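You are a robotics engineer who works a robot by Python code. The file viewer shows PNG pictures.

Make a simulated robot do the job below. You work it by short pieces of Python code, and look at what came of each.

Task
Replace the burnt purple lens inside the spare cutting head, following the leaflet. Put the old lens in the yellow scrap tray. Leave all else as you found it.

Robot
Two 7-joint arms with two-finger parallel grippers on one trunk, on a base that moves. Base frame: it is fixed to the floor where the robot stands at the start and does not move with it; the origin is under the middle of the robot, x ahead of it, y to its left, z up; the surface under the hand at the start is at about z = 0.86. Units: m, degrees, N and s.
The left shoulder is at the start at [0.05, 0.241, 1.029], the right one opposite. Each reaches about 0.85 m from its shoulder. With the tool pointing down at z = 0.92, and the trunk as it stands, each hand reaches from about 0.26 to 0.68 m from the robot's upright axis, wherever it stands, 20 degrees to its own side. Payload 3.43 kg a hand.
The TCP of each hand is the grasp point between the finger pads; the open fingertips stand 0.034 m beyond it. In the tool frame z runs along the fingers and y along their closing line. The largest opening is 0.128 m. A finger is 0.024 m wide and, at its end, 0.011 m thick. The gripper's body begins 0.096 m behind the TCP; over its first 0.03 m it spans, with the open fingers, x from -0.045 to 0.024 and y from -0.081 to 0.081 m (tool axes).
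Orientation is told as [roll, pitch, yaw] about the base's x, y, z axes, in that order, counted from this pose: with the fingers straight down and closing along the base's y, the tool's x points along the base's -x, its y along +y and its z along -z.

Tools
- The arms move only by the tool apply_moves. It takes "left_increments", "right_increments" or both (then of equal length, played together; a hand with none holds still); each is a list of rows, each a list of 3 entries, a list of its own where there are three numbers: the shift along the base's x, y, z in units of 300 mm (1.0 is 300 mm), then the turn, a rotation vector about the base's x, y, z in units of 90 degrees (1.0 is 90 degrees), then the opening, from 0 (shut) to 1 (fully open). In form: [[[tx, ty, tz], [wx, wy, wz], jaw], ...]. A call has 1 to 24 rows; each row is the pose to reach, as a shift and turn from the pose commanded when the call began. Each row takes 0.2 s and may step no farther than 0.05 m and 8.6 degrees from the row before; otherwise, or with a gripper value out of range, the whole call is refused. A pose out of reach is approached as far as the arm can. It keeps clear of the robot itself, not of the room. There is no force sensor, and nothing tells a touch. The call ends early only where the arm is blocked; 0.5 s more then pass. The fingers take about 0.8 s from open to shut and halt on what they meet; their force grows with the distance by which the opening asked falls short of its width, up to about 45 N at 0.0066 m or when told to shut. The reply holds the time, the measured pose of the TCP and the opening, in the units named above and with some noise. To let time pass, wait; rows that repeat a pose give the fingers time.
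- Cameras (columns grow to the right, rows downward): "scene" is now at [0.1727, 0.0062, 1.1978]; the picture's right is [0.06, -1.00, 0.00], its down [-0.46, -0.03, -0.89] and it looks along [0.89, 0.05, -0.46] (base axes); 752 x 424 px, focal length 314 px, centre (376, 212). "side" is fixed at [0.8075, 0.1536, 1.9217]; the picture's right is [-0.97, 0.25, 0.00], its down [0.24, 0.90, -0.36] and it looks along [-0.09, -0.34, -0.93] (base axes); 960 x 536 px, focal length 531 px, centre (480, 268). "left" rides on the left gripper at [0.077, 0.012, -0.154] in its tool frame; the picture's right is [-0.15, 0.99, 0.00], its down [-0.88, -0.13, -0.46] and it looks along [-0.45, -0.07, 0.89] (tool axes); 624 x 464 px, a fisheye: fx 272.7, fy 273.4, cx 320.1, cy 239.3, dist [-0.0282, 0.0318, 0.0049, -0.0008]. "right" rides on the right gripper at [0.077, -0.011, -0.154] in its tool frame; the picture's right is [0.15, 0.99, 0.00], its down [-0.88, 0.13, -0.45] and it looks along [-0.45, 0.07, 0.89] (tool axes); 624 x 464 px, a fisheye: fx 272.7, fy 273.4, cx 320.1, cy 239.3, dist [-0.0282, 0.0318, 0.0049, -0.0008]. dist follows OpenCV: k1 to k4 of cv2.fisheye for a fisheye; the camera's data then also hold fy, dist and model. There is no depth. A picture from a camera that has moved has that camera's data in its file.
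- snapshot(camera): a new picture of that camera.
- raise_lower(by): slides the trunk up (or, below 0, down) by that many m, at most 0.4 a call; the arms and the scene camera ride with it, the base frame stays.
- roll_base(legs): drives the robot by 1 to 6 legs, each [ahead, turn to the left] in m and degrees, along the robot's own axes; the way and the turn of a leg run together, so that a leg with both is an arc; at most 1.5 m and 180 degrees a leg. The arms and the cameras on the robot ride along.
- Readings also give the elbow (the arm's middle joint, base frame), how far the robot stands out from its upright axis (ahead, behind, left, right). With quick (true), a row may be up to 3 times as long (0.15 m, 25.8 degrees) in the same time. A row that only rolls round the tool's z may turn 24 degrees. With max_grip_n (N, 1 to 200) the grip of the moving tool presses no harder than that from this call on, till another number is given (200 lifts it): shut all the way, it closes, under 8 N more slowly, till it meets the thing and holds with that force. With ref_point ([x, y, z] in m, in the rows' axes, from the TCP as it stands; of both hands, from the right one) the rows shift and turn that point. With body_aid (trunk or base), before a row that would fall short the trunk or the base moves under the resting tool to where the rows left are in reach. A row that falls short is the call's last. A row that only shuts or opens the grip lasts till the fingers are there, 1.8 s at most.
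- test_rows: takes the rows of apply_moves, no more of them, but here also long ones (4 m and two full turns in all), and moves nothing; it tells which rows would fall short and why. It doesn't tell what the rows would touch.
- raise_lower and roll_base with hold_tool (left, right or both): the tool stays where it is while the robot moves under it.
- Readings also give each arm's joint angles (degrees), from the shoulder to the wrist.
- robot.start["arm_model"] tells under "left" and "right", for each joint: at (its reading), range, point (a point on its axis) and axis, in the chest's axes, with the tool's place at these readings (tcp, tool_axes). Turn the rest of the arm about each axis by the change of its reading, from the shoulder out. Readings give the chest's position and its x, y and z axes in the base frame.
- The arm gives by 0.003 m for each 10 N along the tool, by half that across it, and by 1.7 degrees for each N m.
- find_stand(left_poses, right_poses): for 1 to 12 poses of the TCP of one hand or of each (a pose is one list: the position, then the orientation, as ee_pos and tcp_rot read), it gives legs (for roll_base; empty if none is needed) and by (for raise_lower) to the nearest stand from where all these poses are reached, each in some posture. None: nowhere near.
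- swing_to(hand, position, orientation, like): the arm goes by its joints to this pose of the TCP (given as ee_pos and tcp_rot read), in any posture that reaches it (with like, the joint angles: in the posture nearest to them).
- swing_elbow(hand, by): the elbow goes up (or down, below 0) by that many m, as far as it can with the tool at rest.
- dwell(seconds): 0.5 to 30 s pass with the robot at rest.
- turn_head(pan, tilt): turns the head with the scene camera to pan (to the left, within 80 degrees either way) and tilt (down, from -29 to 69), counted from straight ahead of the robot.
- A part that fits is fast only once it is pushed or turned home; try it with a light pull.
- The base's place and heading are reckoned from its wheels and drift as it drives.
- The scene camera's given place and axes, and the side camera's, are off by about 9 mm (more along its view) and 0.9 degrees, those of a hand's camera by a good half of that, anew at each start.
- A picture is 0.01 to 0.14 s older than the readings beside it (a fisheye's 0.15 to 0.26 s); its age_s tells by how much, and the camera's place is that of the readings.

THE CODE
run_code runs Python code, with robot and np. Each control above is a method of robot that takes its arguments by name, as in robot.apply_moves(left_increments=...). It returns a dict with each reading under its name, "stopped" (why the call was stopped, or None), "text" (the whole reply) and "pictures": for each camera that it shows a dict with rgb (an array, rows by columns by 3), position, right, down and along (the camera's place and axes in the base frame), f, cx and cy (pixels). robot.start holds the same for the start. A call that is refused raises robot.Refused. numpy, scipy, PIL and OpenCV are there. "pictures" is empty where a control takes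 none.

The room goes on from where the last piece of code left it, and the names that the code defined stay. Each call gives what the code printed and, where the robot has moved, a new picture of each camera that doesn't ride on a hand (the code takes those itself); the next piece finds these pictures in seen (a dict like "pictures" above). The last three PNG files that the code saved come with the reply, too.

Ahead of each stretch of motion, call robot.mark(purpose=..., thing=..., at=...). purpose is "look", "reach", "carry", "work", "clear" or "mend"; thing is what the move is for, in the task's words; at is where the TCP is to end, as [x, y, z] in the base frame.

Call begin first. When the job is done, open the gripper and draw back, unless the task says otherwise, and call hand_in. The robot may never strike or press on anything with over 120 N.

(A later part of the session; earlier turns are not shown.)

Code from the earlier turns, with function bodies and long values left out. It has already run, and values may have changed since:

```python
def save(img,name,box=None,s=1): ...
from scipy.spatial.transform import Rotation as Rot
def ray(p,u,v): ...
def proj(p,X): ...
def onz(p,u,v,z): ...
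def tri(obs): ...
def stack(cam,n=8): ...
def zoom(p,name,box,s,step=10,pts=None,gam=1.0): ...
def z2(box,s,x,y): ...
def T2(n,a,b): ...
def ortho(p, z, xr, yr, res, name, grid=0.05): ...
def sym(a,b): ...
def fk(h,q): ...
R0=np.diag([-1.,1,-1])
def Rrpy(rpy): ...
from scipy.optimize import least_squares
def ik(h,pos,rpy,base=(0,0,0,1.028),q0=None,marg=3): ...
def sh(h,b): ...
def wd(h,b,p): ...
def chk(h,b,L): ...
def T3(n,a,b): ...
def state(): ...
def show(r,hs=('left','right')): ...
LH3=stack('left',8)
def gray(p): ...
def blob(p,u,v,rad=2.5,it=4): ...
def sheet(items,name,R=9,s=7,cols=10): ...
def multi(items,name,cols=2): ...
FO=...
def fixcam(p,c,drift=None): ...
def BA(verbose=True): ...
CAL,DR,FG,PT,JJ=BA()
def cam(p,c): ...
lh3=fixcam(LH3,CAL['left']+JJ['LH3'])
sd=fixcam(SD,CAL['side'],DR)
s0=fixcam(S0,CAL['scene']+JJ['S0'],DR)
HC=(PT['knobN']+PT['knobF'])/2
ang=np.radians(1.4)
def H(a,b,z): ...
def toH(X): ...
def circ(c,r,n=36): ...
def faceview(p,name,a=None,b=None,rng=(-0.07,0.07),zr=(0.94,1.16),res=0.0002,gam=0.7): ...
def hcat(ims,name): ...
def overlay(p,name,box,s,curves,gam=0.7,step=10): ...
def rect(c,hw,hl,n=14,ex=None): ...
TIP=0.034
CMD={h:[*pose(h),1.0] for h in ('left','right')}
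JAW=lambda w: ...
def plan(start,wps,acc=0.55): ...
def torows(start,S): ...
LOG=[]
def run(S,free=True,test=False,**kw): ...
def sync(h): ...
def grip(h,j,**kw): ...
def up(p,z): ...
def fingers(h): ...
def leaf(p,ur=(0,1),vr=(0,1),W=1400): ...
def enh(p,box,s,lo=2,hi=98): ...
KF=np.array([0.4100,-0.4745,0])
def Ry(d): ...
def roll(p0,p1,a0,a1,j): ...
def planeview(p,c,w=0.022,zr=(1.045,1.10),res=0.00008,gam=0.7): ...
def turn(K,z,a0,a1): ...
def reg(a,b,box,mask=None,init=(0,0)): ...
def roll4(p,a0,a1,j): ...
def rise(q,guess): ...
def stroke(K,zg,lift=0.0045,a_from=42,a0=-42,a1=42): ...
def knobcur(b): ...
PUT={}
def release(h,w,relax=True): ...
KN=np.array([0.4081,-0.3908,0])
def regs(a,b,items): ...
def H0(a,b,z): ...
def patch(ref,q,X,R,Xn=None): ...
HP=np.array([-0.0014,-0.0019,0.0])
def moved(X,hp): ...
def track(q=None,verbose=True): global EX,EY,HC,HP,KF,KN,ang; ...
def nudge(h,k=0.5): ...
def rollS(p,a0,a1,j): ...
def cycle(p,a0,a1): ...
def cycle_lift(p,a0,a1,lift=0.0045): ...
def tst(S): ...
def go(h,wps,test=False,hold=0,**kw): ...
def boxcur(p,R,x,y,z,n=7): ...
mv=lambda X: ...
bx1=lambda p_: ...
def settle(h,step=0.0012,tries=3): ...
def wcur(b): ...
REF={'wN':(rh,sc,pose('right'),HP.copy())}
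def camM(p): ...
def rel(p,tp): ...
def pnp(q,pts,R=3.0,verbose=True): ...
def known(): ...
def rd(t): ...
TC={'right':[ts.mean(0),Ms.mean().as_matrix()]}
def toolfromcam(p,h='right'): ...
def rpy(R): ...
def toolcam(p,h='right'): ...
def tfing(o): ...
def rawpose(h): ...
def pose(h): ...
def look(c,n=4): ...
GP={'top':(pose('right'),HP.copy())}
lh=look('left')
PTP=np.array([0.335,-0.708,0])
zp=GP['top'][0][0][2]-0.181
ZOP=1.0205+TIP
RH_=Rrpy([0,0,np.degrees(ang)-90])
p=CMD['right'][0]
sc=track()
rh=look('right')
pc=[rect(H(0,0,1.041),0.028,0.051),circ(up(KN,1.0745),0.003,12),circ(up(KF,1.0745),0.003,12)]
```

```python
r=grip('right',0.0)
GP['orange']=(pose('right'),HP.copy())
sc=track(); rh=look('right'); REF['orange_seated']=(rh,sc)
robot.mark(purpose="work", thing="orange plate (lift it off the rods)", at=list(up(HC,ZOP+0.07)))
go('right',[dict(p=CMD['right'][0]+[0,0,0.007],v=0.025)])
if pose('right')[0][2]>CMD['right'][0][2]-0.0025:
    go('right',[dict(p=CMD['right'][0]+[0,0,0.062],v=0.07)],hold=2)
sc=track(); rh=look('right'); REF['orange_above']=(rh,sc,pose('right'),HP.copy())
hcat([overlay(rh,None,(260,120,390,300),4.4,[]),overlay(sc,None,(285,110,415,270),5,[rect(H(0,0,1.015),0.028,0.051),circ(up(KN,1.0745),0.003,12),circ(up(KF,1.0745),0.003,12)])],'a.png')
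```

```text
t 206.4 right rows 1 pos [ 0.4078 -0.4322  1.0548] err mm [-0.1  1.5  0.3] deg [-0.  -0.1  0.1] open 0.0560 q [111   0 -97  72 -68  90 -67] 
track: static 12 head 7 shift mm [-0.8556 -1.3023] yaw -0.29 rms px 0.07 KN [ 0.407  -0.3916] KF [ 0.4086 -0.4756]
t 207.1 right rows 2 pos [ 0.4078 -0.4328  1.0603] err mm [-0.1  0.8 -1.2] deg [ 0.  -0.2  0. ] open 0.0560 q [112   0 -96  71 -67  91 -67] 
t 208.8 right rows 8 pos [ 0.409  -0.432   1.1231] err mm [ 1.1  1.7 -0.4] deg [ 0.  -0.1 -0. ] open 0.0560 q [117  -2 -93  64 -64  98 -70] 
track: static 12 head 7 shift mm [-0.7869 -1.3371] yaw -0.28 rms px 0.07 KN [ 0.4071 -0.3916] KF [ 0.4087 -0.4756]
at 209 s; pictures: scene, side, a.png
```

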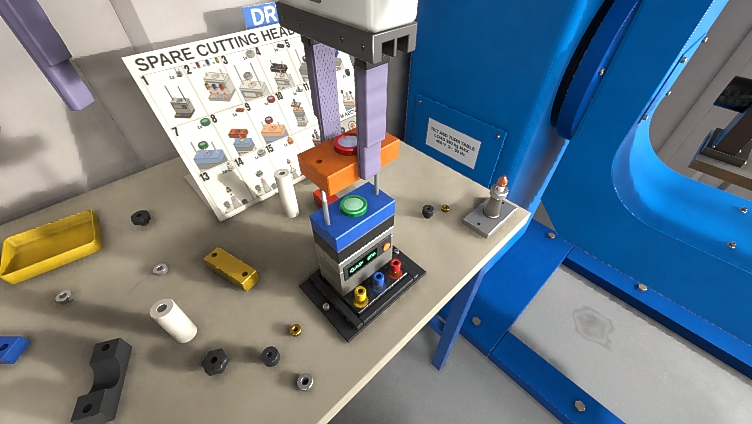

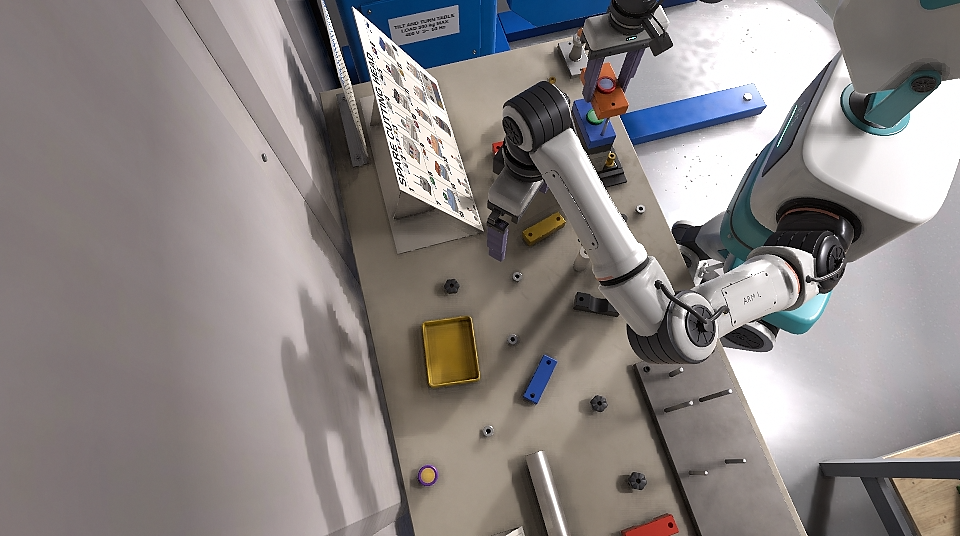

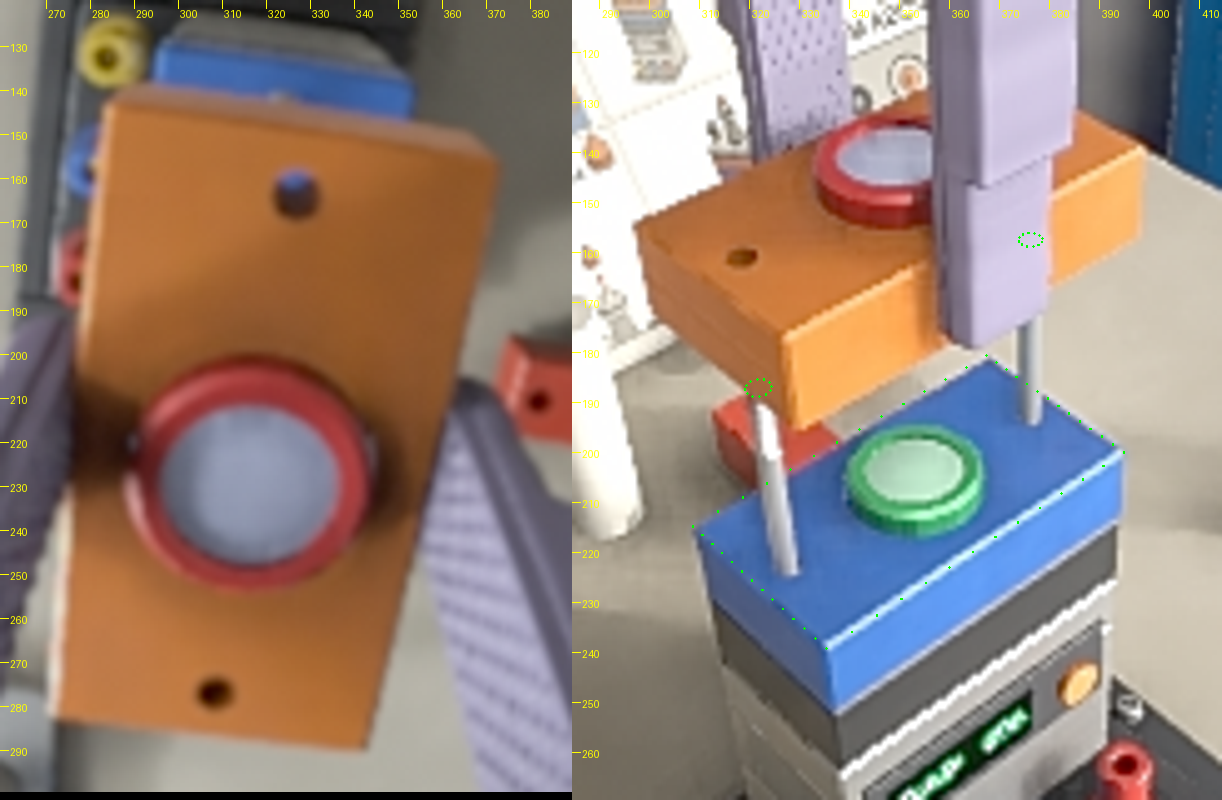

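```python
nudge('right',0.4)
POP=np.array([0.335,-0.589,0]); zp=GP['orange'][0][0][2]-0.1543
robot.mark(purpose="carry", thing="orange plate with the red lens", at=list(up(POP,zp)))
go('right',[dict(p=[0.355,-0.565,1.125],r=0.035,v=0.18),dict(p=up(POP,1.04),r=0.04,v=0.2),dict(p=up(POP,zp+0.012),r=0.005,v=0.18),dict(p=up(POP,zp-0.002),v=0.025)])
sc=track(); rh=look('right')
hcat([overlay(rh,None,(230,100,420,300),4,[]),overlay(sc,None,(390,170,540,320),5,[rect(up(pose('right')[0],0.861),0.028,0.051)])],'a.png')
```

```text
t 212.1 right rows 15 pos [ 0.3344 -0.5904  0.9005] err mm [-0.6 -1.4  2.1] deg [-0. -0. -0.] open 0.0560 q [  97   22 -106   81  -81   78  -81] 
track: static 11 head 7 shift mm [-1.0477 -1.3125] yaw -0.31 rms px 0.12 KN [ 0.4068 -0.3916] KF [ 0.4084 -0.4756]
at 212 s; pictures: scene, side, a.png
```

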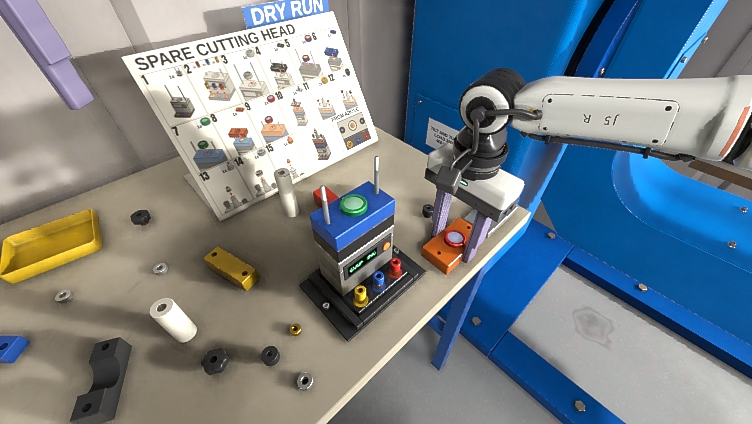

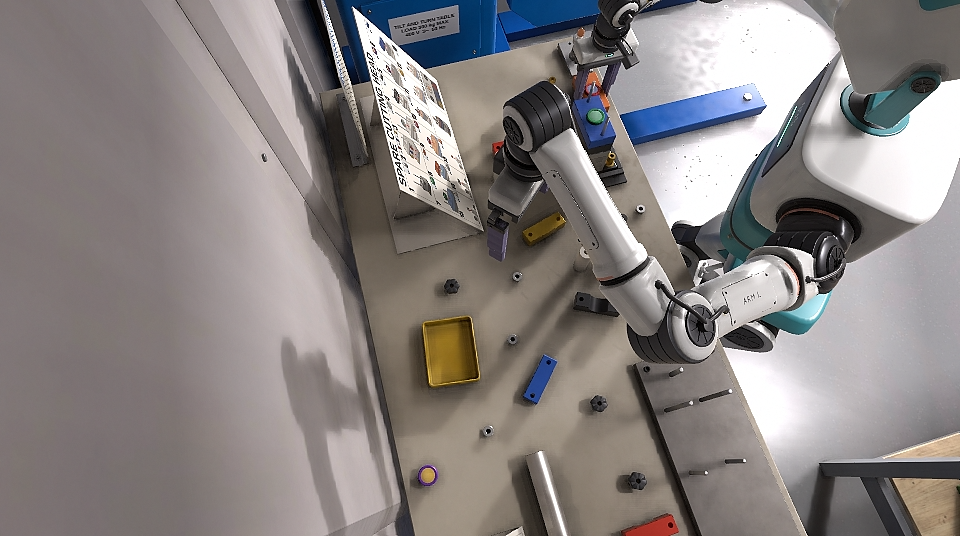

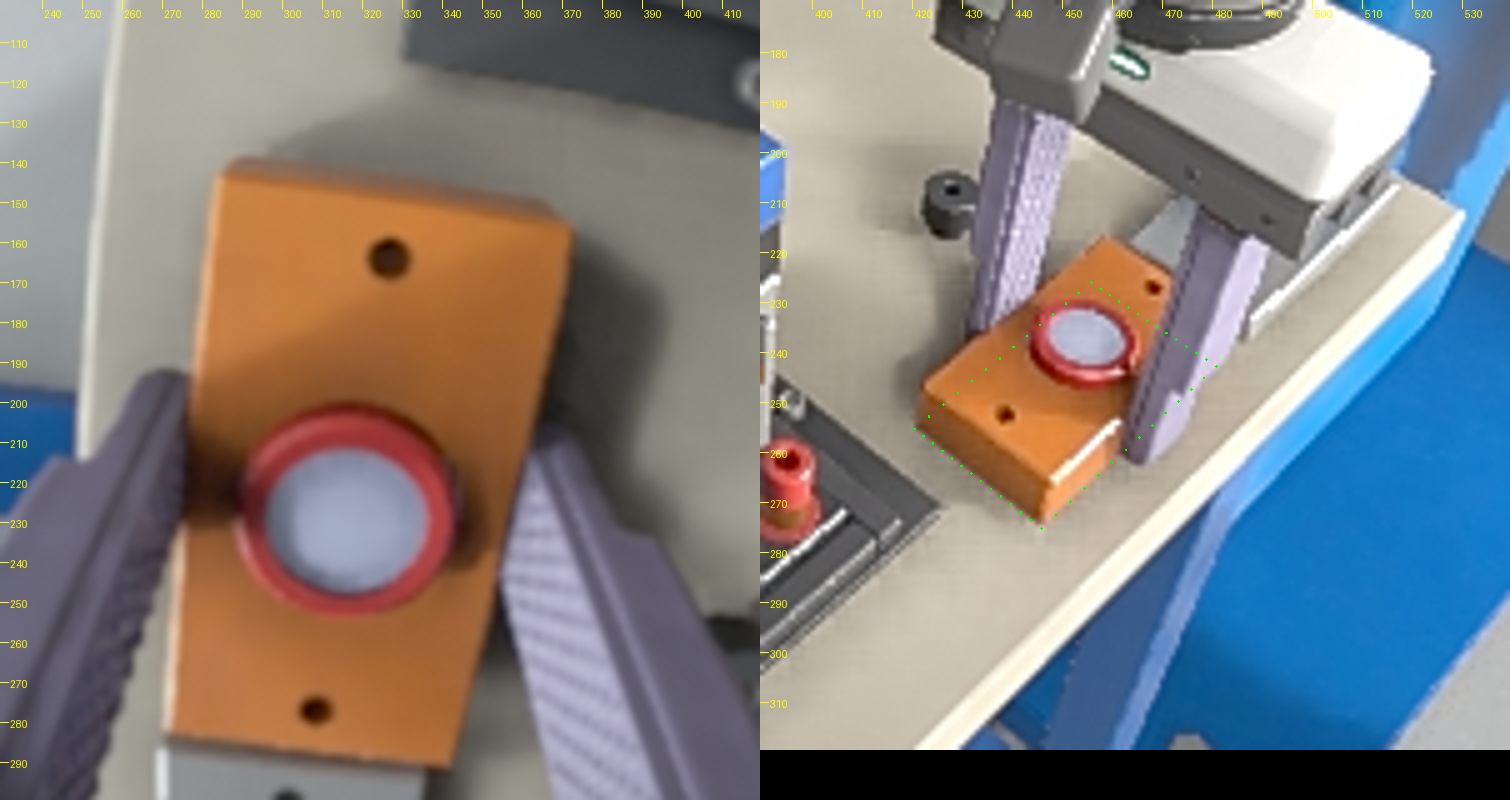

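```python
PUT['orange']=pose('right'); REF['orange_table']=(rh,sc)
robot.mark(purpose="clear", thing="orange plate", at=list(up(POP,0.96)))
run({'right':release('right',0.074)})
track(REF['orange_above'][1])
ZBP=0.9945+TIP
robot.mark(purpose="reach", thing="blue plate with the green lens", at=list(up(HC,ZBP)))
p=CMD['right'][0]
go('right',[dict(p=up(p,1.04),r=0.05),dict(p=[0.40,-0.535,1.115],R=RH_,r=0.04),dict(p=up(HC,1.10),r=0.025),dict(p=up(HC,1.058),v=0.12,r=0.005),dict(p=up(HC,ZBP),v=0.07)])
sc=track(); rh=look('right')
pc=[rect(H(0,0,1.015),0.028,0.051),circ(up(KN,1.0745),0.003,12),circ(up(KF,1.0745),0.003,12)]
hcat([overlay(rh,None,(240,120,400,300),4.4,fingers('right')+pc),overlay(sc,None,(285,130,530,290),4,pc+fingers('right'))],'a.png')
```

```text
t 212.8 right rows 2 pos [ 0.3344 -0.5907  0.9002] err mm [-0.2 -0.7  0.3] deg [ 0.  0. -0.] open 0.0739 q [  97   23 -106   81  -81   78  -81] 
track: static 12 head 7 shift mm [-0.7731 -1.3325] yaw -0.27 rms px 0.07 KN [ 0.4071 -0.3916] KF [ 0.4087 -0.4756]
t 215.8 right rows 13 pos [ 0.4073 -0.4357  1.0285] err mm [-0.6 -2.1  0. ] deg [ 0.1  0.  -0. ] open 0.0739 q [109   1 -98  73 -70  88 -66] 
track: static 11 head 7 shift mm [-0.8078 -1.3743] yaw -0.30 rms px 0.08 KN [ 0.4071 -0.3917] KF [ 0.4087 -0.4757]
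at 216 s; pictures: scene, side, a.png
```

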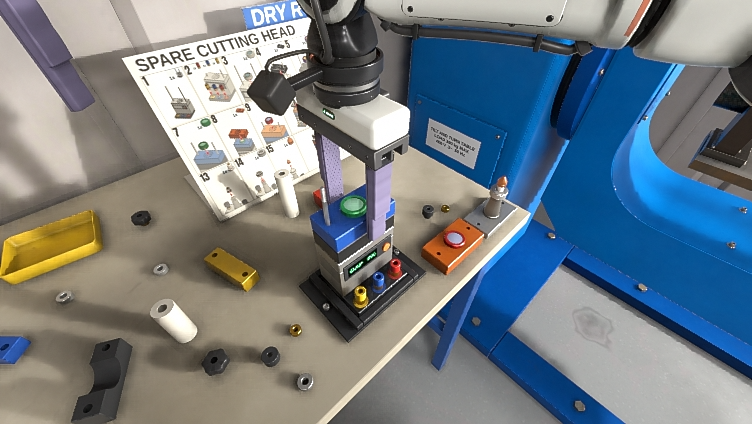

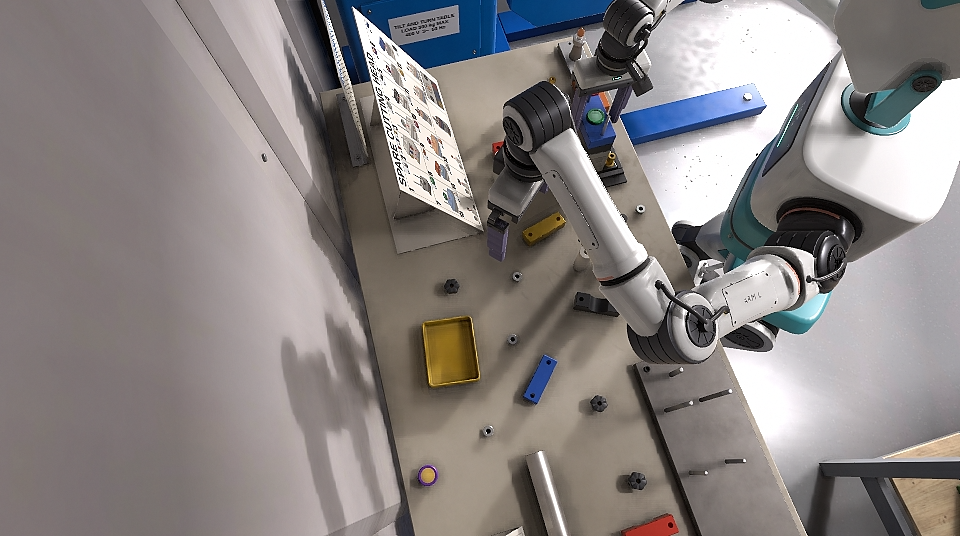

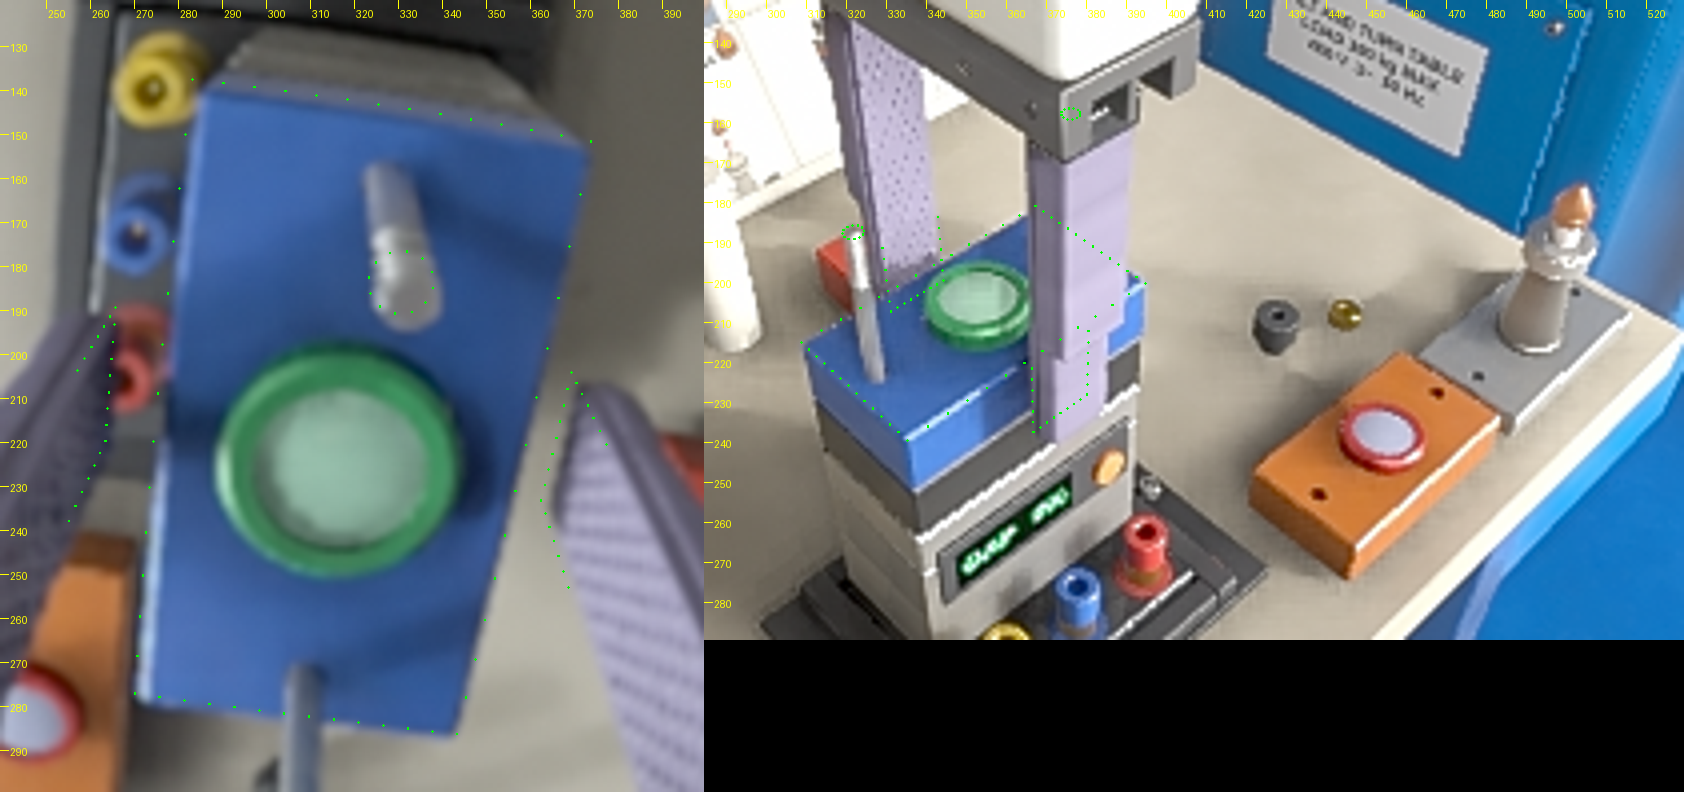

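```python
r=grip('right',0.0)
GP['blue']=(pose('right'),HP.copy(),CMD['right'][0].copy())
sc=track(); rh=look('right'); REF['blue_seated']=(rh,sc)
robot.mark(purpose="work", thing="blue plate (lift it off the rods)", at=list(up(HC,ZBP+0.095)))
go('right',[dict(p=CMD['right'][0]+[0,0,0.008],v=0.025)])
if pose('right')[0][2]>CMD['right'][0][2]-0.003:
    go('right',[dict(p=CMD['right'][0]+[0,0,0.087],v=0.08)],hold=2)
sc=track(); rh=look('right'); REF['blue_above']=(rh,sc,pose('right'),HP.copy(),CMD['right'][0].copy())
hcat([overlay(rh,None,(260,120,390,300),4.4,[]),overlay(sc,None,(285,110,415,270),5,[rect(H(0,0,0.989),0.028,0.051),circ(up(KN,1.0745),0.003,12),circ(up(KF,1.0745),0.003,12)])],'a.png')
hcat([overlay(sc,None,(325,195,385,245),12,[circ(H(0,0,0.989),0.0175),circ(H(0,0,0.995),0.0175)]),planeview(sc,HC.copy(),w=0.025,zr=(0.97,1.02))],'b.png')
```

```text
t 217.4 right rows 1 pos [ 0.4074 -0.4358  1.0286] err mm [-0.5 -2.2  0.1] deg [ 0.1 -0.  -0. ] open 0.0557 q [109   1 -98  74 -70  88 -66] 
track: static 11 head 7 shift mm [-0.8425 -1.3668] yaw -0.31 rms px 0.08 KN [ 0.407  -0.3917] KF [ 0.4086 -0.4756]
t 218.3 right rows 2 pos [ 0.4081 -0.4349  1.0365] err mm [ 0.2 -1.3  0. ] deg [-0.  -0.2 -0.1] open 0.0557 q [110   1 -98  73 -69  89 -66] 
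t 220.1 right rows 9 pos [ 0.4091 -0.4338  1.1249] err mm [ 1.3 -0.2  1.4] deg [ 0.  -0.2 -0.1] open 0.0557 q [116  -2 -92  64 -65  99 -70] 
track: static 11 head 7 shift mm [-0.8201 -1.3684] yaw -0.28 rms px 0.07 KN [ 0.407  -0.3917] KF [ 0.4087 -0.4756]
at 220 s; pictures: scene, side, a.png, b.png
```

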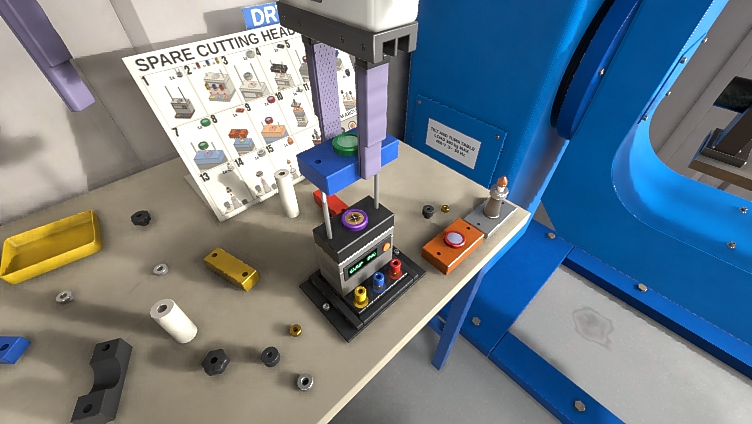

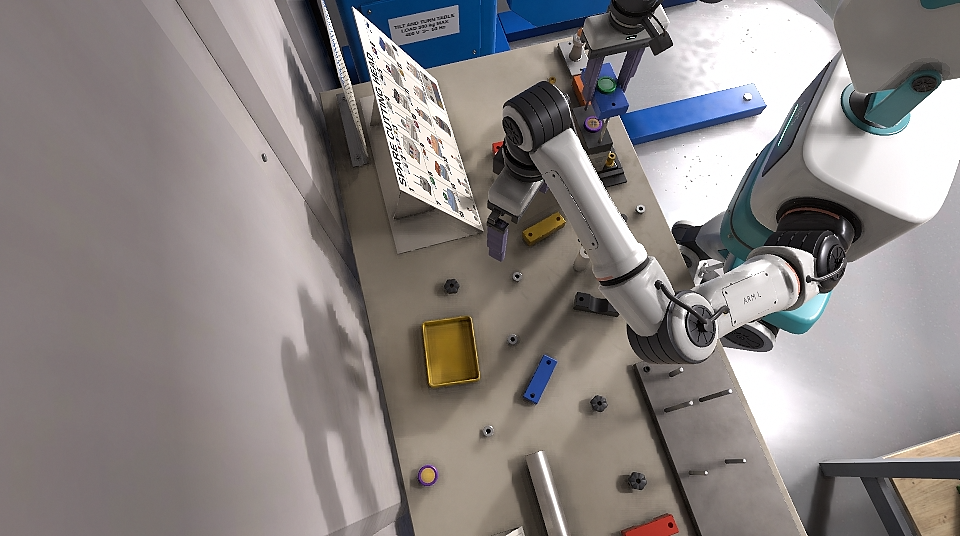

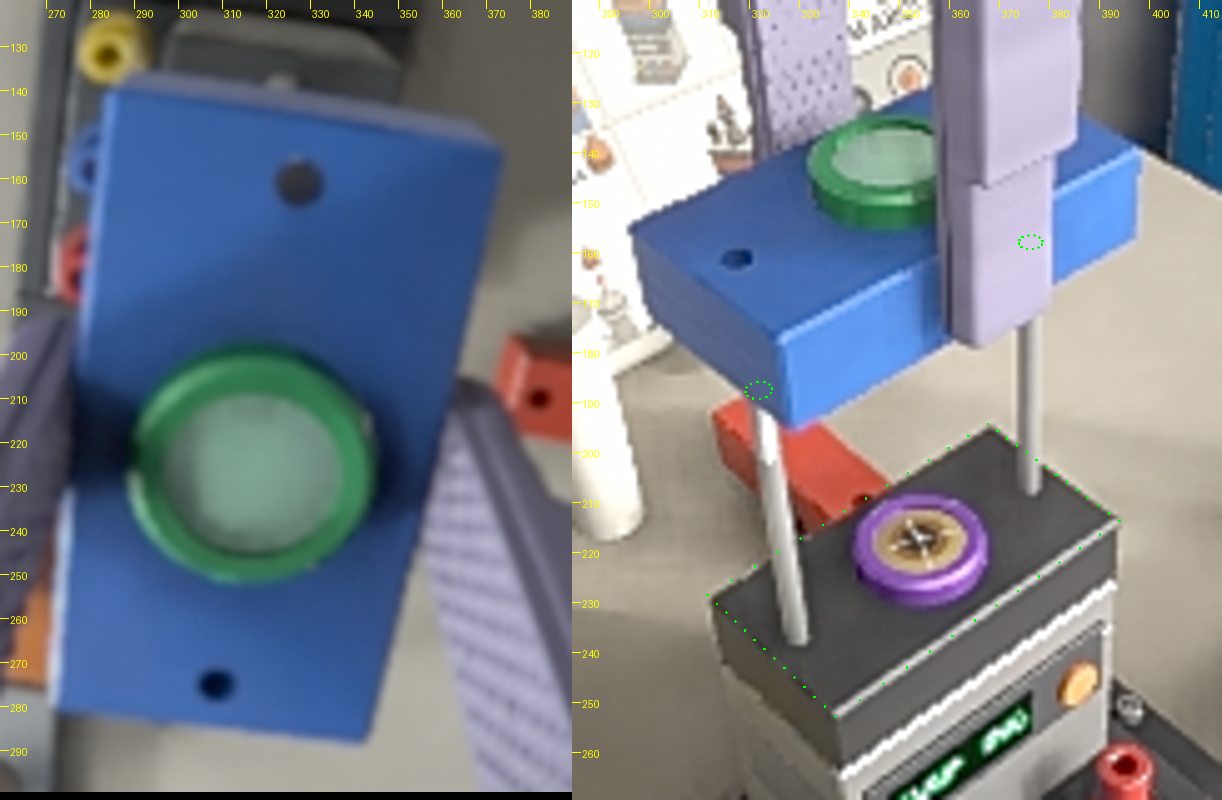

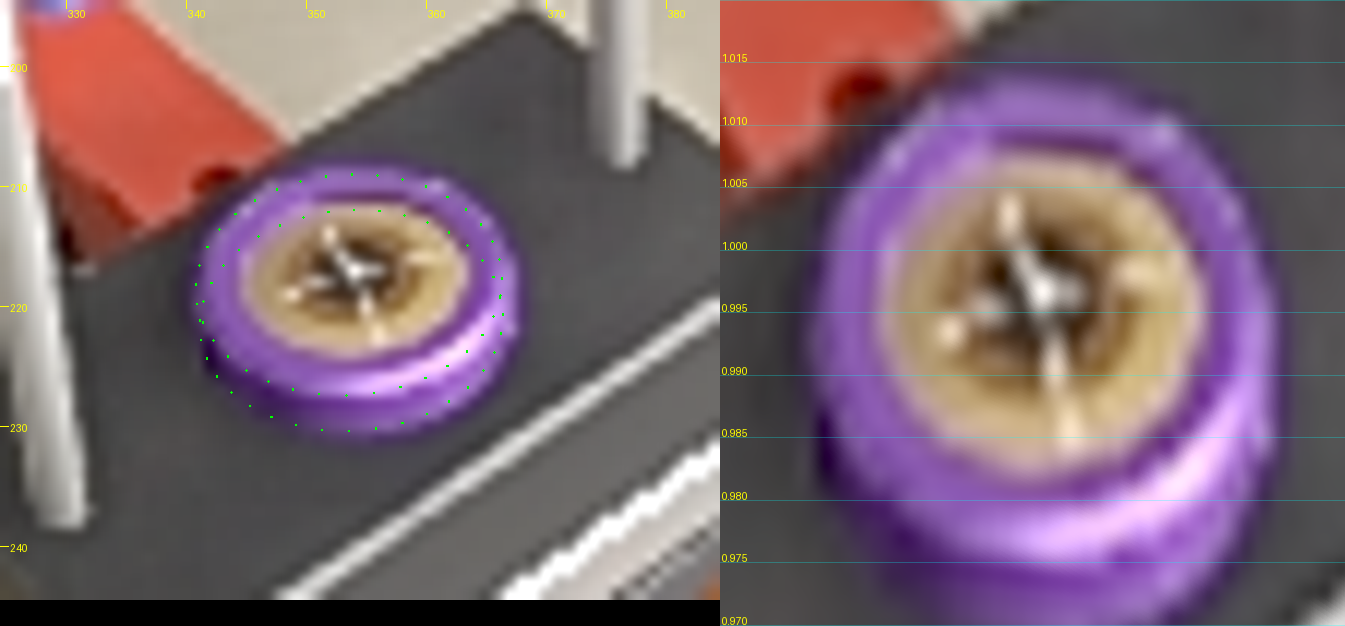

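```python
def tci(h):
    t,M=TC[h]; q=dict(rh if h=='right' else LH3); q['right'],q['down'],q['along']=M.T
    o=[(np.array([sx*0.012,sy*(0.064+FG[0]),0.034+FG[1]]),np.array([u,v])) for k,rr,hh,sy,sx,u,v in FO[:8] if hh==h]
    def f(d): q['position']=t+d; return np.r_[np.concatenate([proj(q,X)-u for X,u in o]),d[2]*1000]
    s=least_squares(f,np.zeros(3),x_scale=0.001); print(h,s.x*1000,np.round(f(s.x),2)); return [t+s.x,M]
TCI={h:tci(h) for h in ('left','right')}
def toolcam(p,h='right'):
    q=dict(p); t,M=TCI[h]; q['position']=t; q['right'],q['down'],q['along']=M.T; return q
def go2(Wl,Wr,hold=0,test=False,**kw):
    S={'left':plan(CMD['left'],Wl),'right':plan(CMD['right'],Wr)}
    n=max(len(s) for s in S.values())+hold; S={h:s+[s[-1]]*(n-len(s)) for h,s in S.items()}
    t=tst(S)
    if test: return t
    if 'every row is in reach' not in t: raise RuntimeError(t)
    return run(S,**kw)
print(CMD['left'][0],rpy(CMD['left'][1]))
lp=np.mean([l['left_ee_pos'] for l in LOG],0); print('mean left reading',lp,np.std([l['left_ee_pos'] for l in LOG],0),np.mean([l['left_tcp_rot'] for l in LOG],0))
CMD['left'][0]=lp; CMD['left'][1]=Rrpy(np.mean([l['left_tcp_rot'] for l in LOG],0))
BLUE_ABOVE=[CMD['right'][0].copy(),CMD['right'][1].copy(),CMD['right'][2]]
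WAIT=np.array([0.375,-0.655,1.125]); ZL=0.9905+0.0335
Wl=[dict(p=[0.50,-0.33,1.155],R=Rrpy([0,0,-75]),j=JAW(0.07),r=0.06),dict(p=up(HC,1.125),R=RH_,j=JAW(0.052),r=0.025),dict(p=up(HC,ZL+0.022),v=0.15)]
Wr=[dict(p=WAIT,v=0.22)]
print(go2(Wl,Wr,test=True))
robot.mark(purpose="reach", thing="burnt purple lens", at=list(up(HC,ZL)))
go2(Wl,Wr,hold=2)
sc=track(); lh=look('left')
def tool_of(h,X): return (np.asarray(X)-CMD[h][0])@CMD[h][1]
lc=[circ(H(0,0,0.996),0.018),circ(H(0,0,0.989),0.018),rect(H(0,0,0.989),0.028,0.051),circ(up(KN,1.0745),0.003,12),circ(up(KF,1.0745),0.003,12)]
hcat([overlay(toolcam(lh,'left'),None,(250,130,390,290),5,[tool_of('left',c) for c in lc]+tfing(0.052)),overlay(sc,None,(285,130,415,270),5,lc+fingers('left'))],'a.png')
```

```text
left [-0.5733  1.5188  0.169 ] [-0.15 -0.3   0.32 -0.16  0.14  0.15 -0.32  0.23  0.17]
right [ 0.6393 -1.0344  0.5505] [ 0.36 -0.24  0.35 -0.01 -0.18 -0.08 -0.57  0.18  0.55]
[ 0.6499 -0.1876  1.1843] [ -0.1   0.  -45.7]
mean left reading [ 0.6502 -0.1876  1.1847] [0.0004 0.0005 0.0005] [ -0.1      0.0094 -45.7   ]
every row is in reach
t 223.0 left rows 14 pos [ 0.4085 -0.4337  1.0452] err mm [ 0.6 -0.1 -0.8] deg [ 0.1 -0.   0.1] open 0.0523 q [ 112   19  -99   89  -69   89 -156] 
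t 223.0 right rows 14 pos [ 0.3744 -0.6562  1.1252] err mm [-0.6 -1.2  0.2] deg [-0. -0. -0.] open 0.0557 q [ 112    7  -98   38  -72  104 -106] 
track: static 11 head 7 shift mm [-0.8152 -1.3575] yaw -0.34 rms px 0.08 KN [ 0.4071 -0.3916] KF [ 0.4086 -0.4756]
at 223 s; pictures: scene, side, a.png
```

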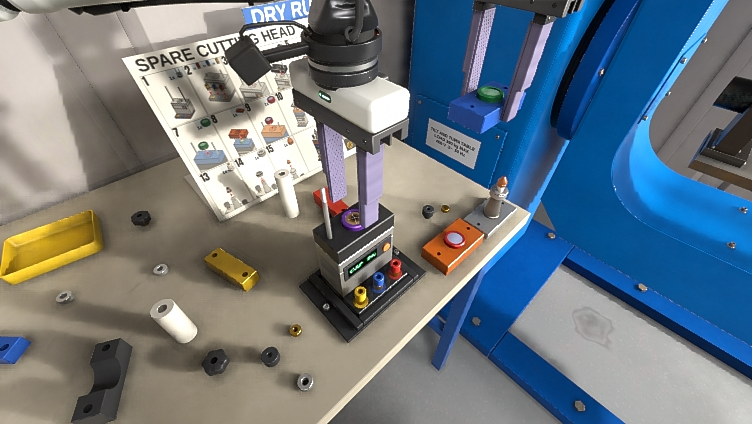

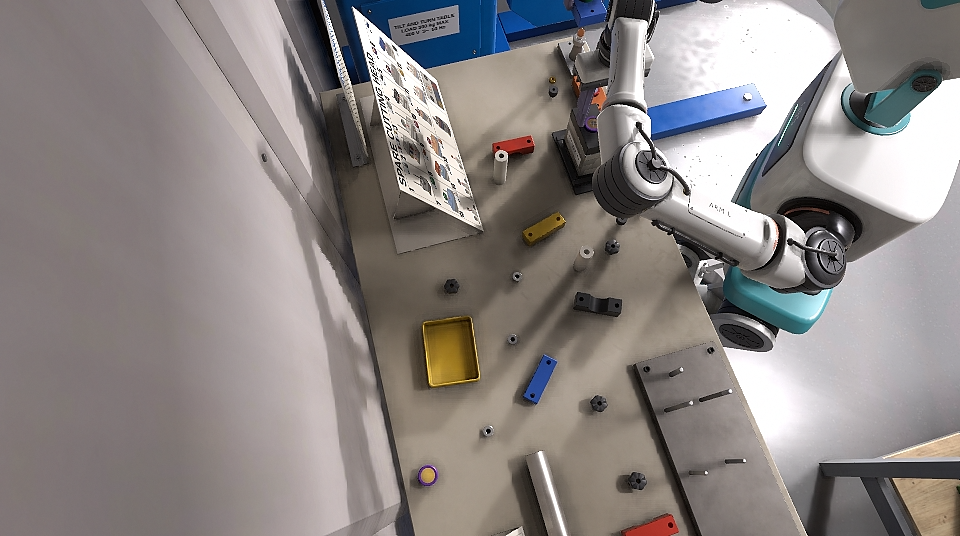

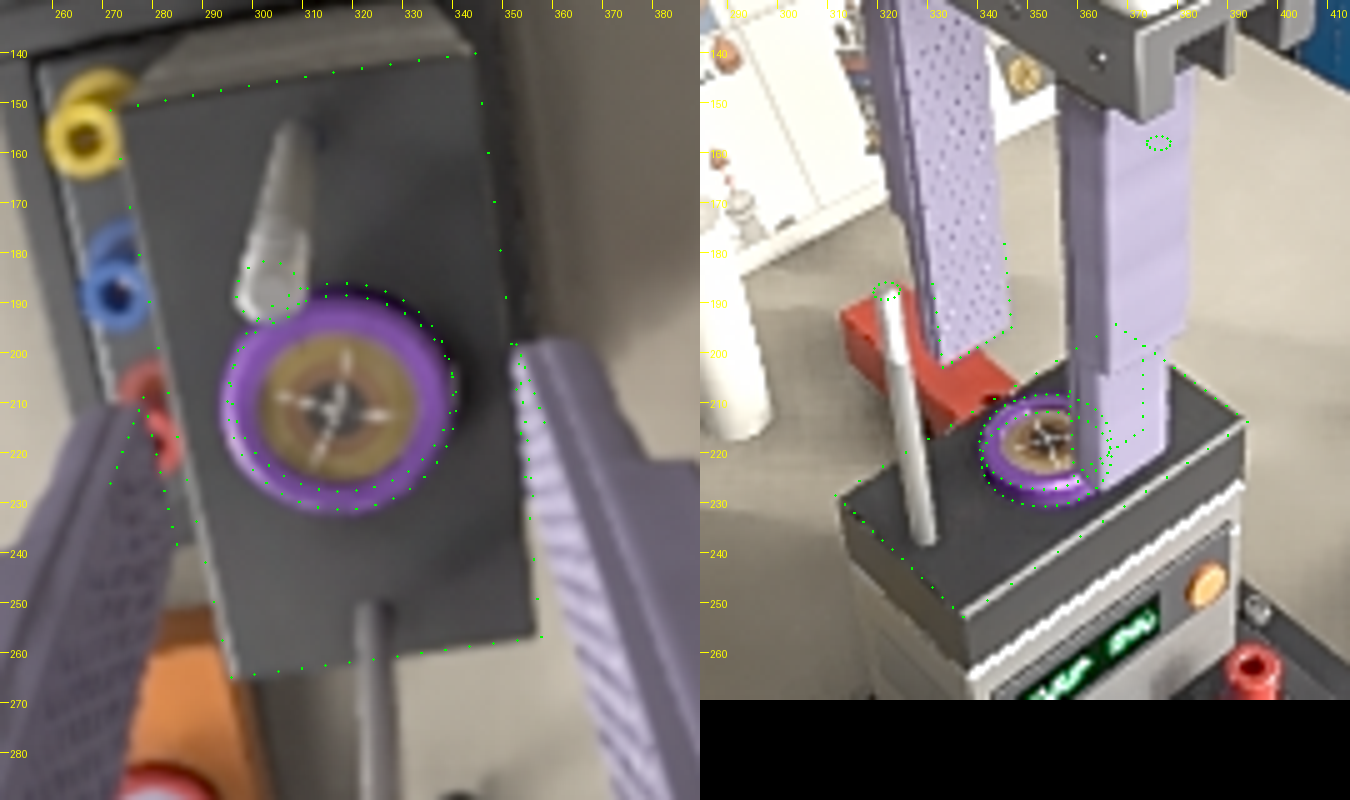

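```python
go('left',[dict(p=up(HC,ZL)+[-0.0003,-0.0004,0],v=0.06)])
r=grip('left',0.0,max_grip_n=30)
LG=(pose('left'),CMD['left'][0].copy(),HP.copy())
sc=track(); lh=look('left'); REF['oldlens_seated']=(lh,sc)
robot.mark(purpose="work", thing="burnt purple lens (lift it out of its seat)", at=list(up(HC,ZL+0.02)))
go('left',[dict(p=CMD['left'][0]+[0,0,0.006],v=0.02)],hold=1)
sc2_=track(); lh2_=look('left')
hcat([overlay(toolcam(lh,'left'),None,(270,160,370,270),7,tfing(r['left_opening'])),overlay(toolcam(lh2_,'left'),None,(270,160,370,270),7,tfing(r['left_opening']))],'a.png')
hcat([overlay(q,None,(325,190,385,245),11,[circ(H(0,0,0.989),0.018)]) for q in (sc,sc2_)],'b.png')
```

```text
t 224.0 left rows 3 pos [ 0.4073 -0.4343  1.0233] err mm [-0.3 -0.3 -0.7] deg [ 0.1 -0.2 -0. ] open 0.0523 q [ 111   19 -102   90  -70   86 -155] 
t 225.2 left rows 1 pos [ 0.4079 -0.4349  1.0238] err mm [ 0.3 -0.9 -0.2] deg [ 0.2 -0.1 -0. ] open 0.0345 q [ 111   19 -102   90  -70   86 -155] 
track: static 11 head 7 shift mm [-0.8617 -1.3197] yaw -0.25 rms px 0.06 KN [ 0.407  -0.3916] KF [ 0.4086 -0.4756]
t 226.0 left rows 3 pos [ 0.4085 -0.4365  1.0303] err mm [ 1.  -2.5  0.3] deg [ 0.1 -0.  -0.1] open 0.0345 q [ 112   19 -101   89  -70   87 -155] 
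track: static 11 head 7 shift mm [-0.8656 -1.3331] yaw -0.24 rms px 0.06 KN [ 0.4069 -0.3916] KF [ 0.4087 -0.4756]
at 226 s; pictures: scene, side, a.png, b.png
```

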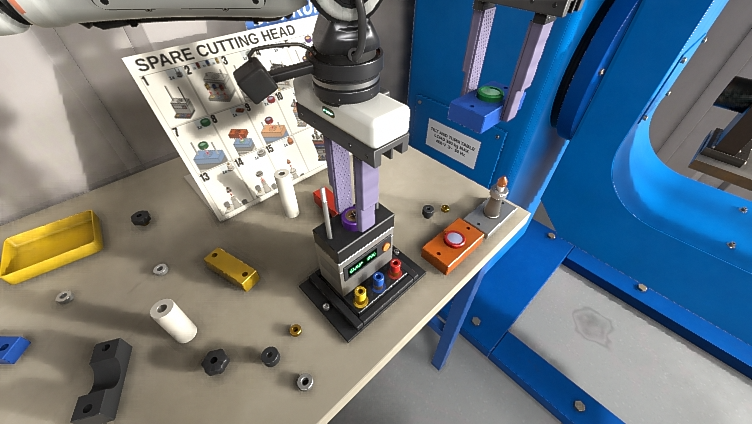

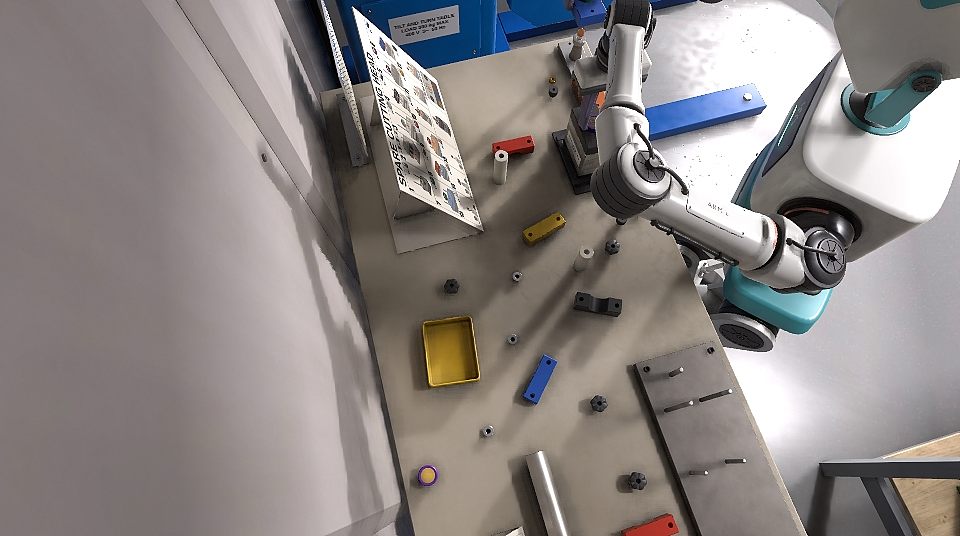

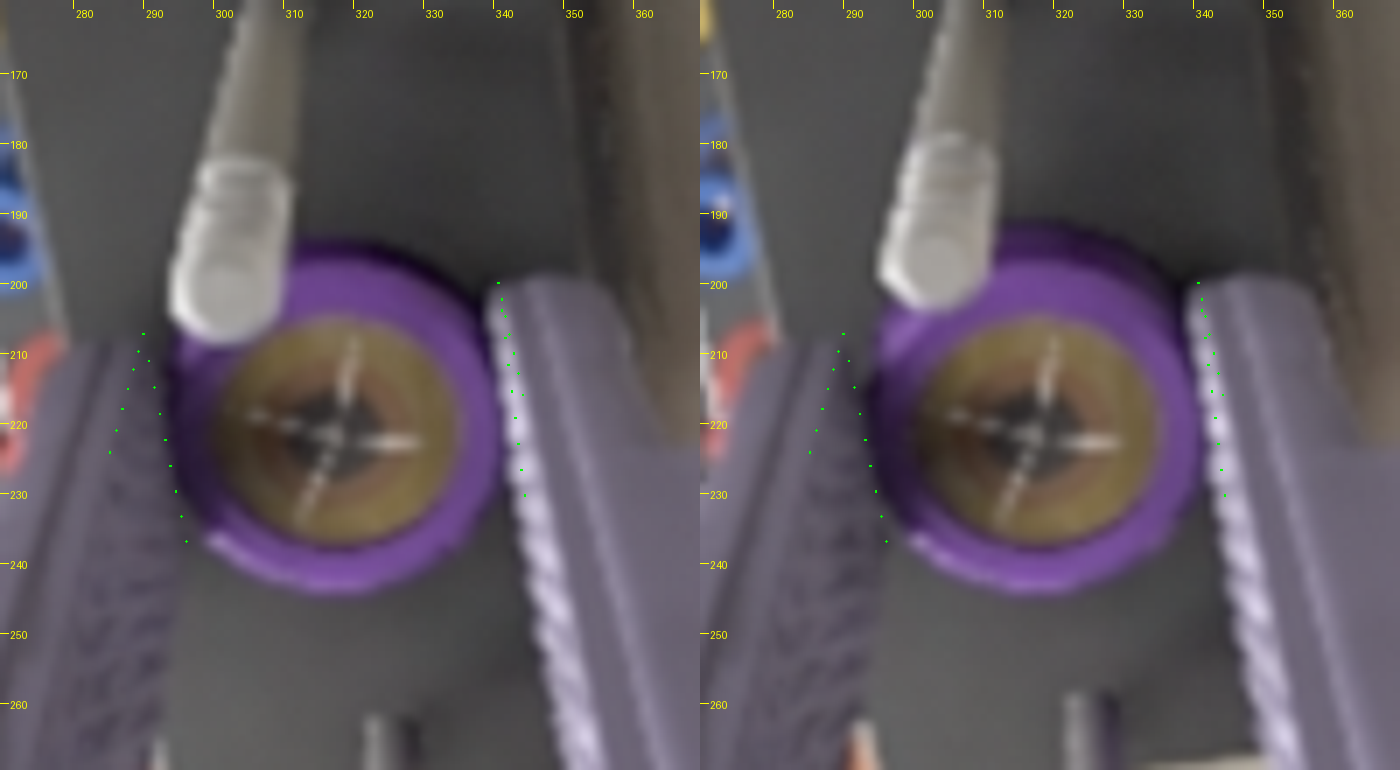

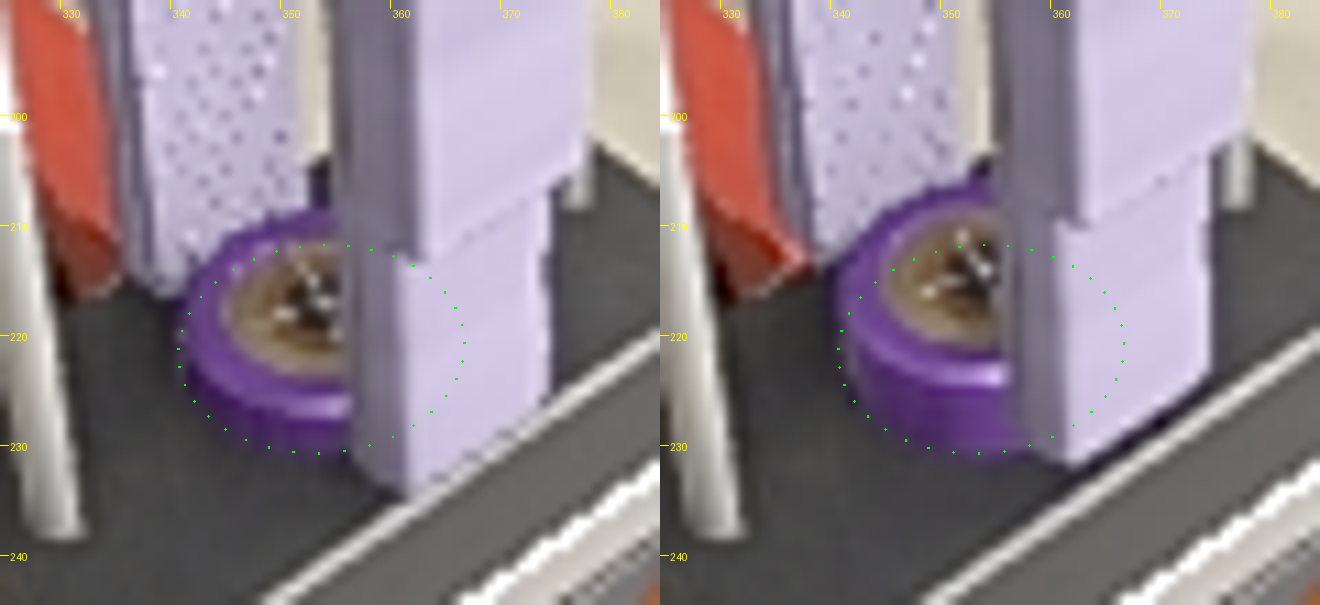

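```python
hcat([overlay(sd,None,(412,460,446,492),14,[circ(np.array([0.897,0.1435,z]),0.0175) for z in (0.861,0.876)]),overlay(s0,None,(322,180,356,212),14,[circ(np.array([0.897,0.1435,z]),0.0175) for z in (0.861,0.876)]),overlay(lh3,None,(502,94,536,126),14,[circ(np.array([0.897,0.1435,z]),0.0175) for z in (0.861,0.876)])],'a.png')
print('lens',tri([(sd,427.3,474.6),(s0,337.5,193.8),(lh3,520.5,109)]))
tc=[tri([(sd,*a),(s0,*b)]) for a,b in (((422,321.5),(453.3,202.3)),((470.5,315.5),(456.5,221)),((479.5,379),(395,215.7)),((429,386.5),(399.5,198.6)))]
for t in tc: print('tray',t)
TRAY=np.mean([t[0] for t in tc],0); print(TRAY)
def Rt(yaw,tilt): return Rot.from_euler('z',yaw,degrees=True).as_matrix()@Rot.from_euler('y',-tilt,degrees=True).as_matrix()@R0
Wt=[dict(p=CMD['left'][0]+[0,0,0.022],v=0.08,r=0.008),dict(p=[0.47,-0.42,1.075],r=0.04),dict(p=[0.63,-0.22,1.05],R=Rt(-45,0),r=0.08),dict(p=up(TRAY,0.99),R=Rt(-8,0),r=0.05),dict(p=up(TRAY,0.918),v=0.16,r=0.005),dict(p=up(TRAY,0.905),v=0.03)]
print(go('left',Wt,test=True))
for yaw in (15,22,30):
    for tilt in (10,12,14,16):
        R=Rt(yaw,tilt); tip=np.array([0.897,0.1435,0.870]); p=tip-R[:,2]*0.0335
        print(yaw,tilt,go('left',Wt[:4]+[dict(p=p+[-0.02,-0.01,0.06],R=R),dict(p=p)],test=True)[:150])
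```

```text
lens (array([0.8941, 0.143 , 0.8751]), array([0.0012, 0.0011, 0.0004]))
tray (array([ 0.8426, -0.1374,  0.8855]), array([0.0018, 0.0018]))
tray (array([ 0.7458, -0.1266,  0.8888]), array([0.0001, 0.0001]))
tray (array([ 0.7596, -0.0009,  0.8888]), array([0.0007, 0.0007]))
tray (array([ 0.8566, -0.0113,  0.8838]), array([0.0002, 0.0002]))
[ 0.8012 -0.069   0.8867]
every row is in reach
15 10 every row is in reach
15 12 every row is in reach
15 14 every row is in reach
15 16 every row is in reach
22 10 every row is in reach
22 12 every row is in reach
22 14 every row is in reach
22 16 every row is in reach
30 10 every row is in reach
30 12 every row is in reach
30 14 every row is in reach
30 16 every row is in reach
at 226 s; pictures: scene, side, a.png
```

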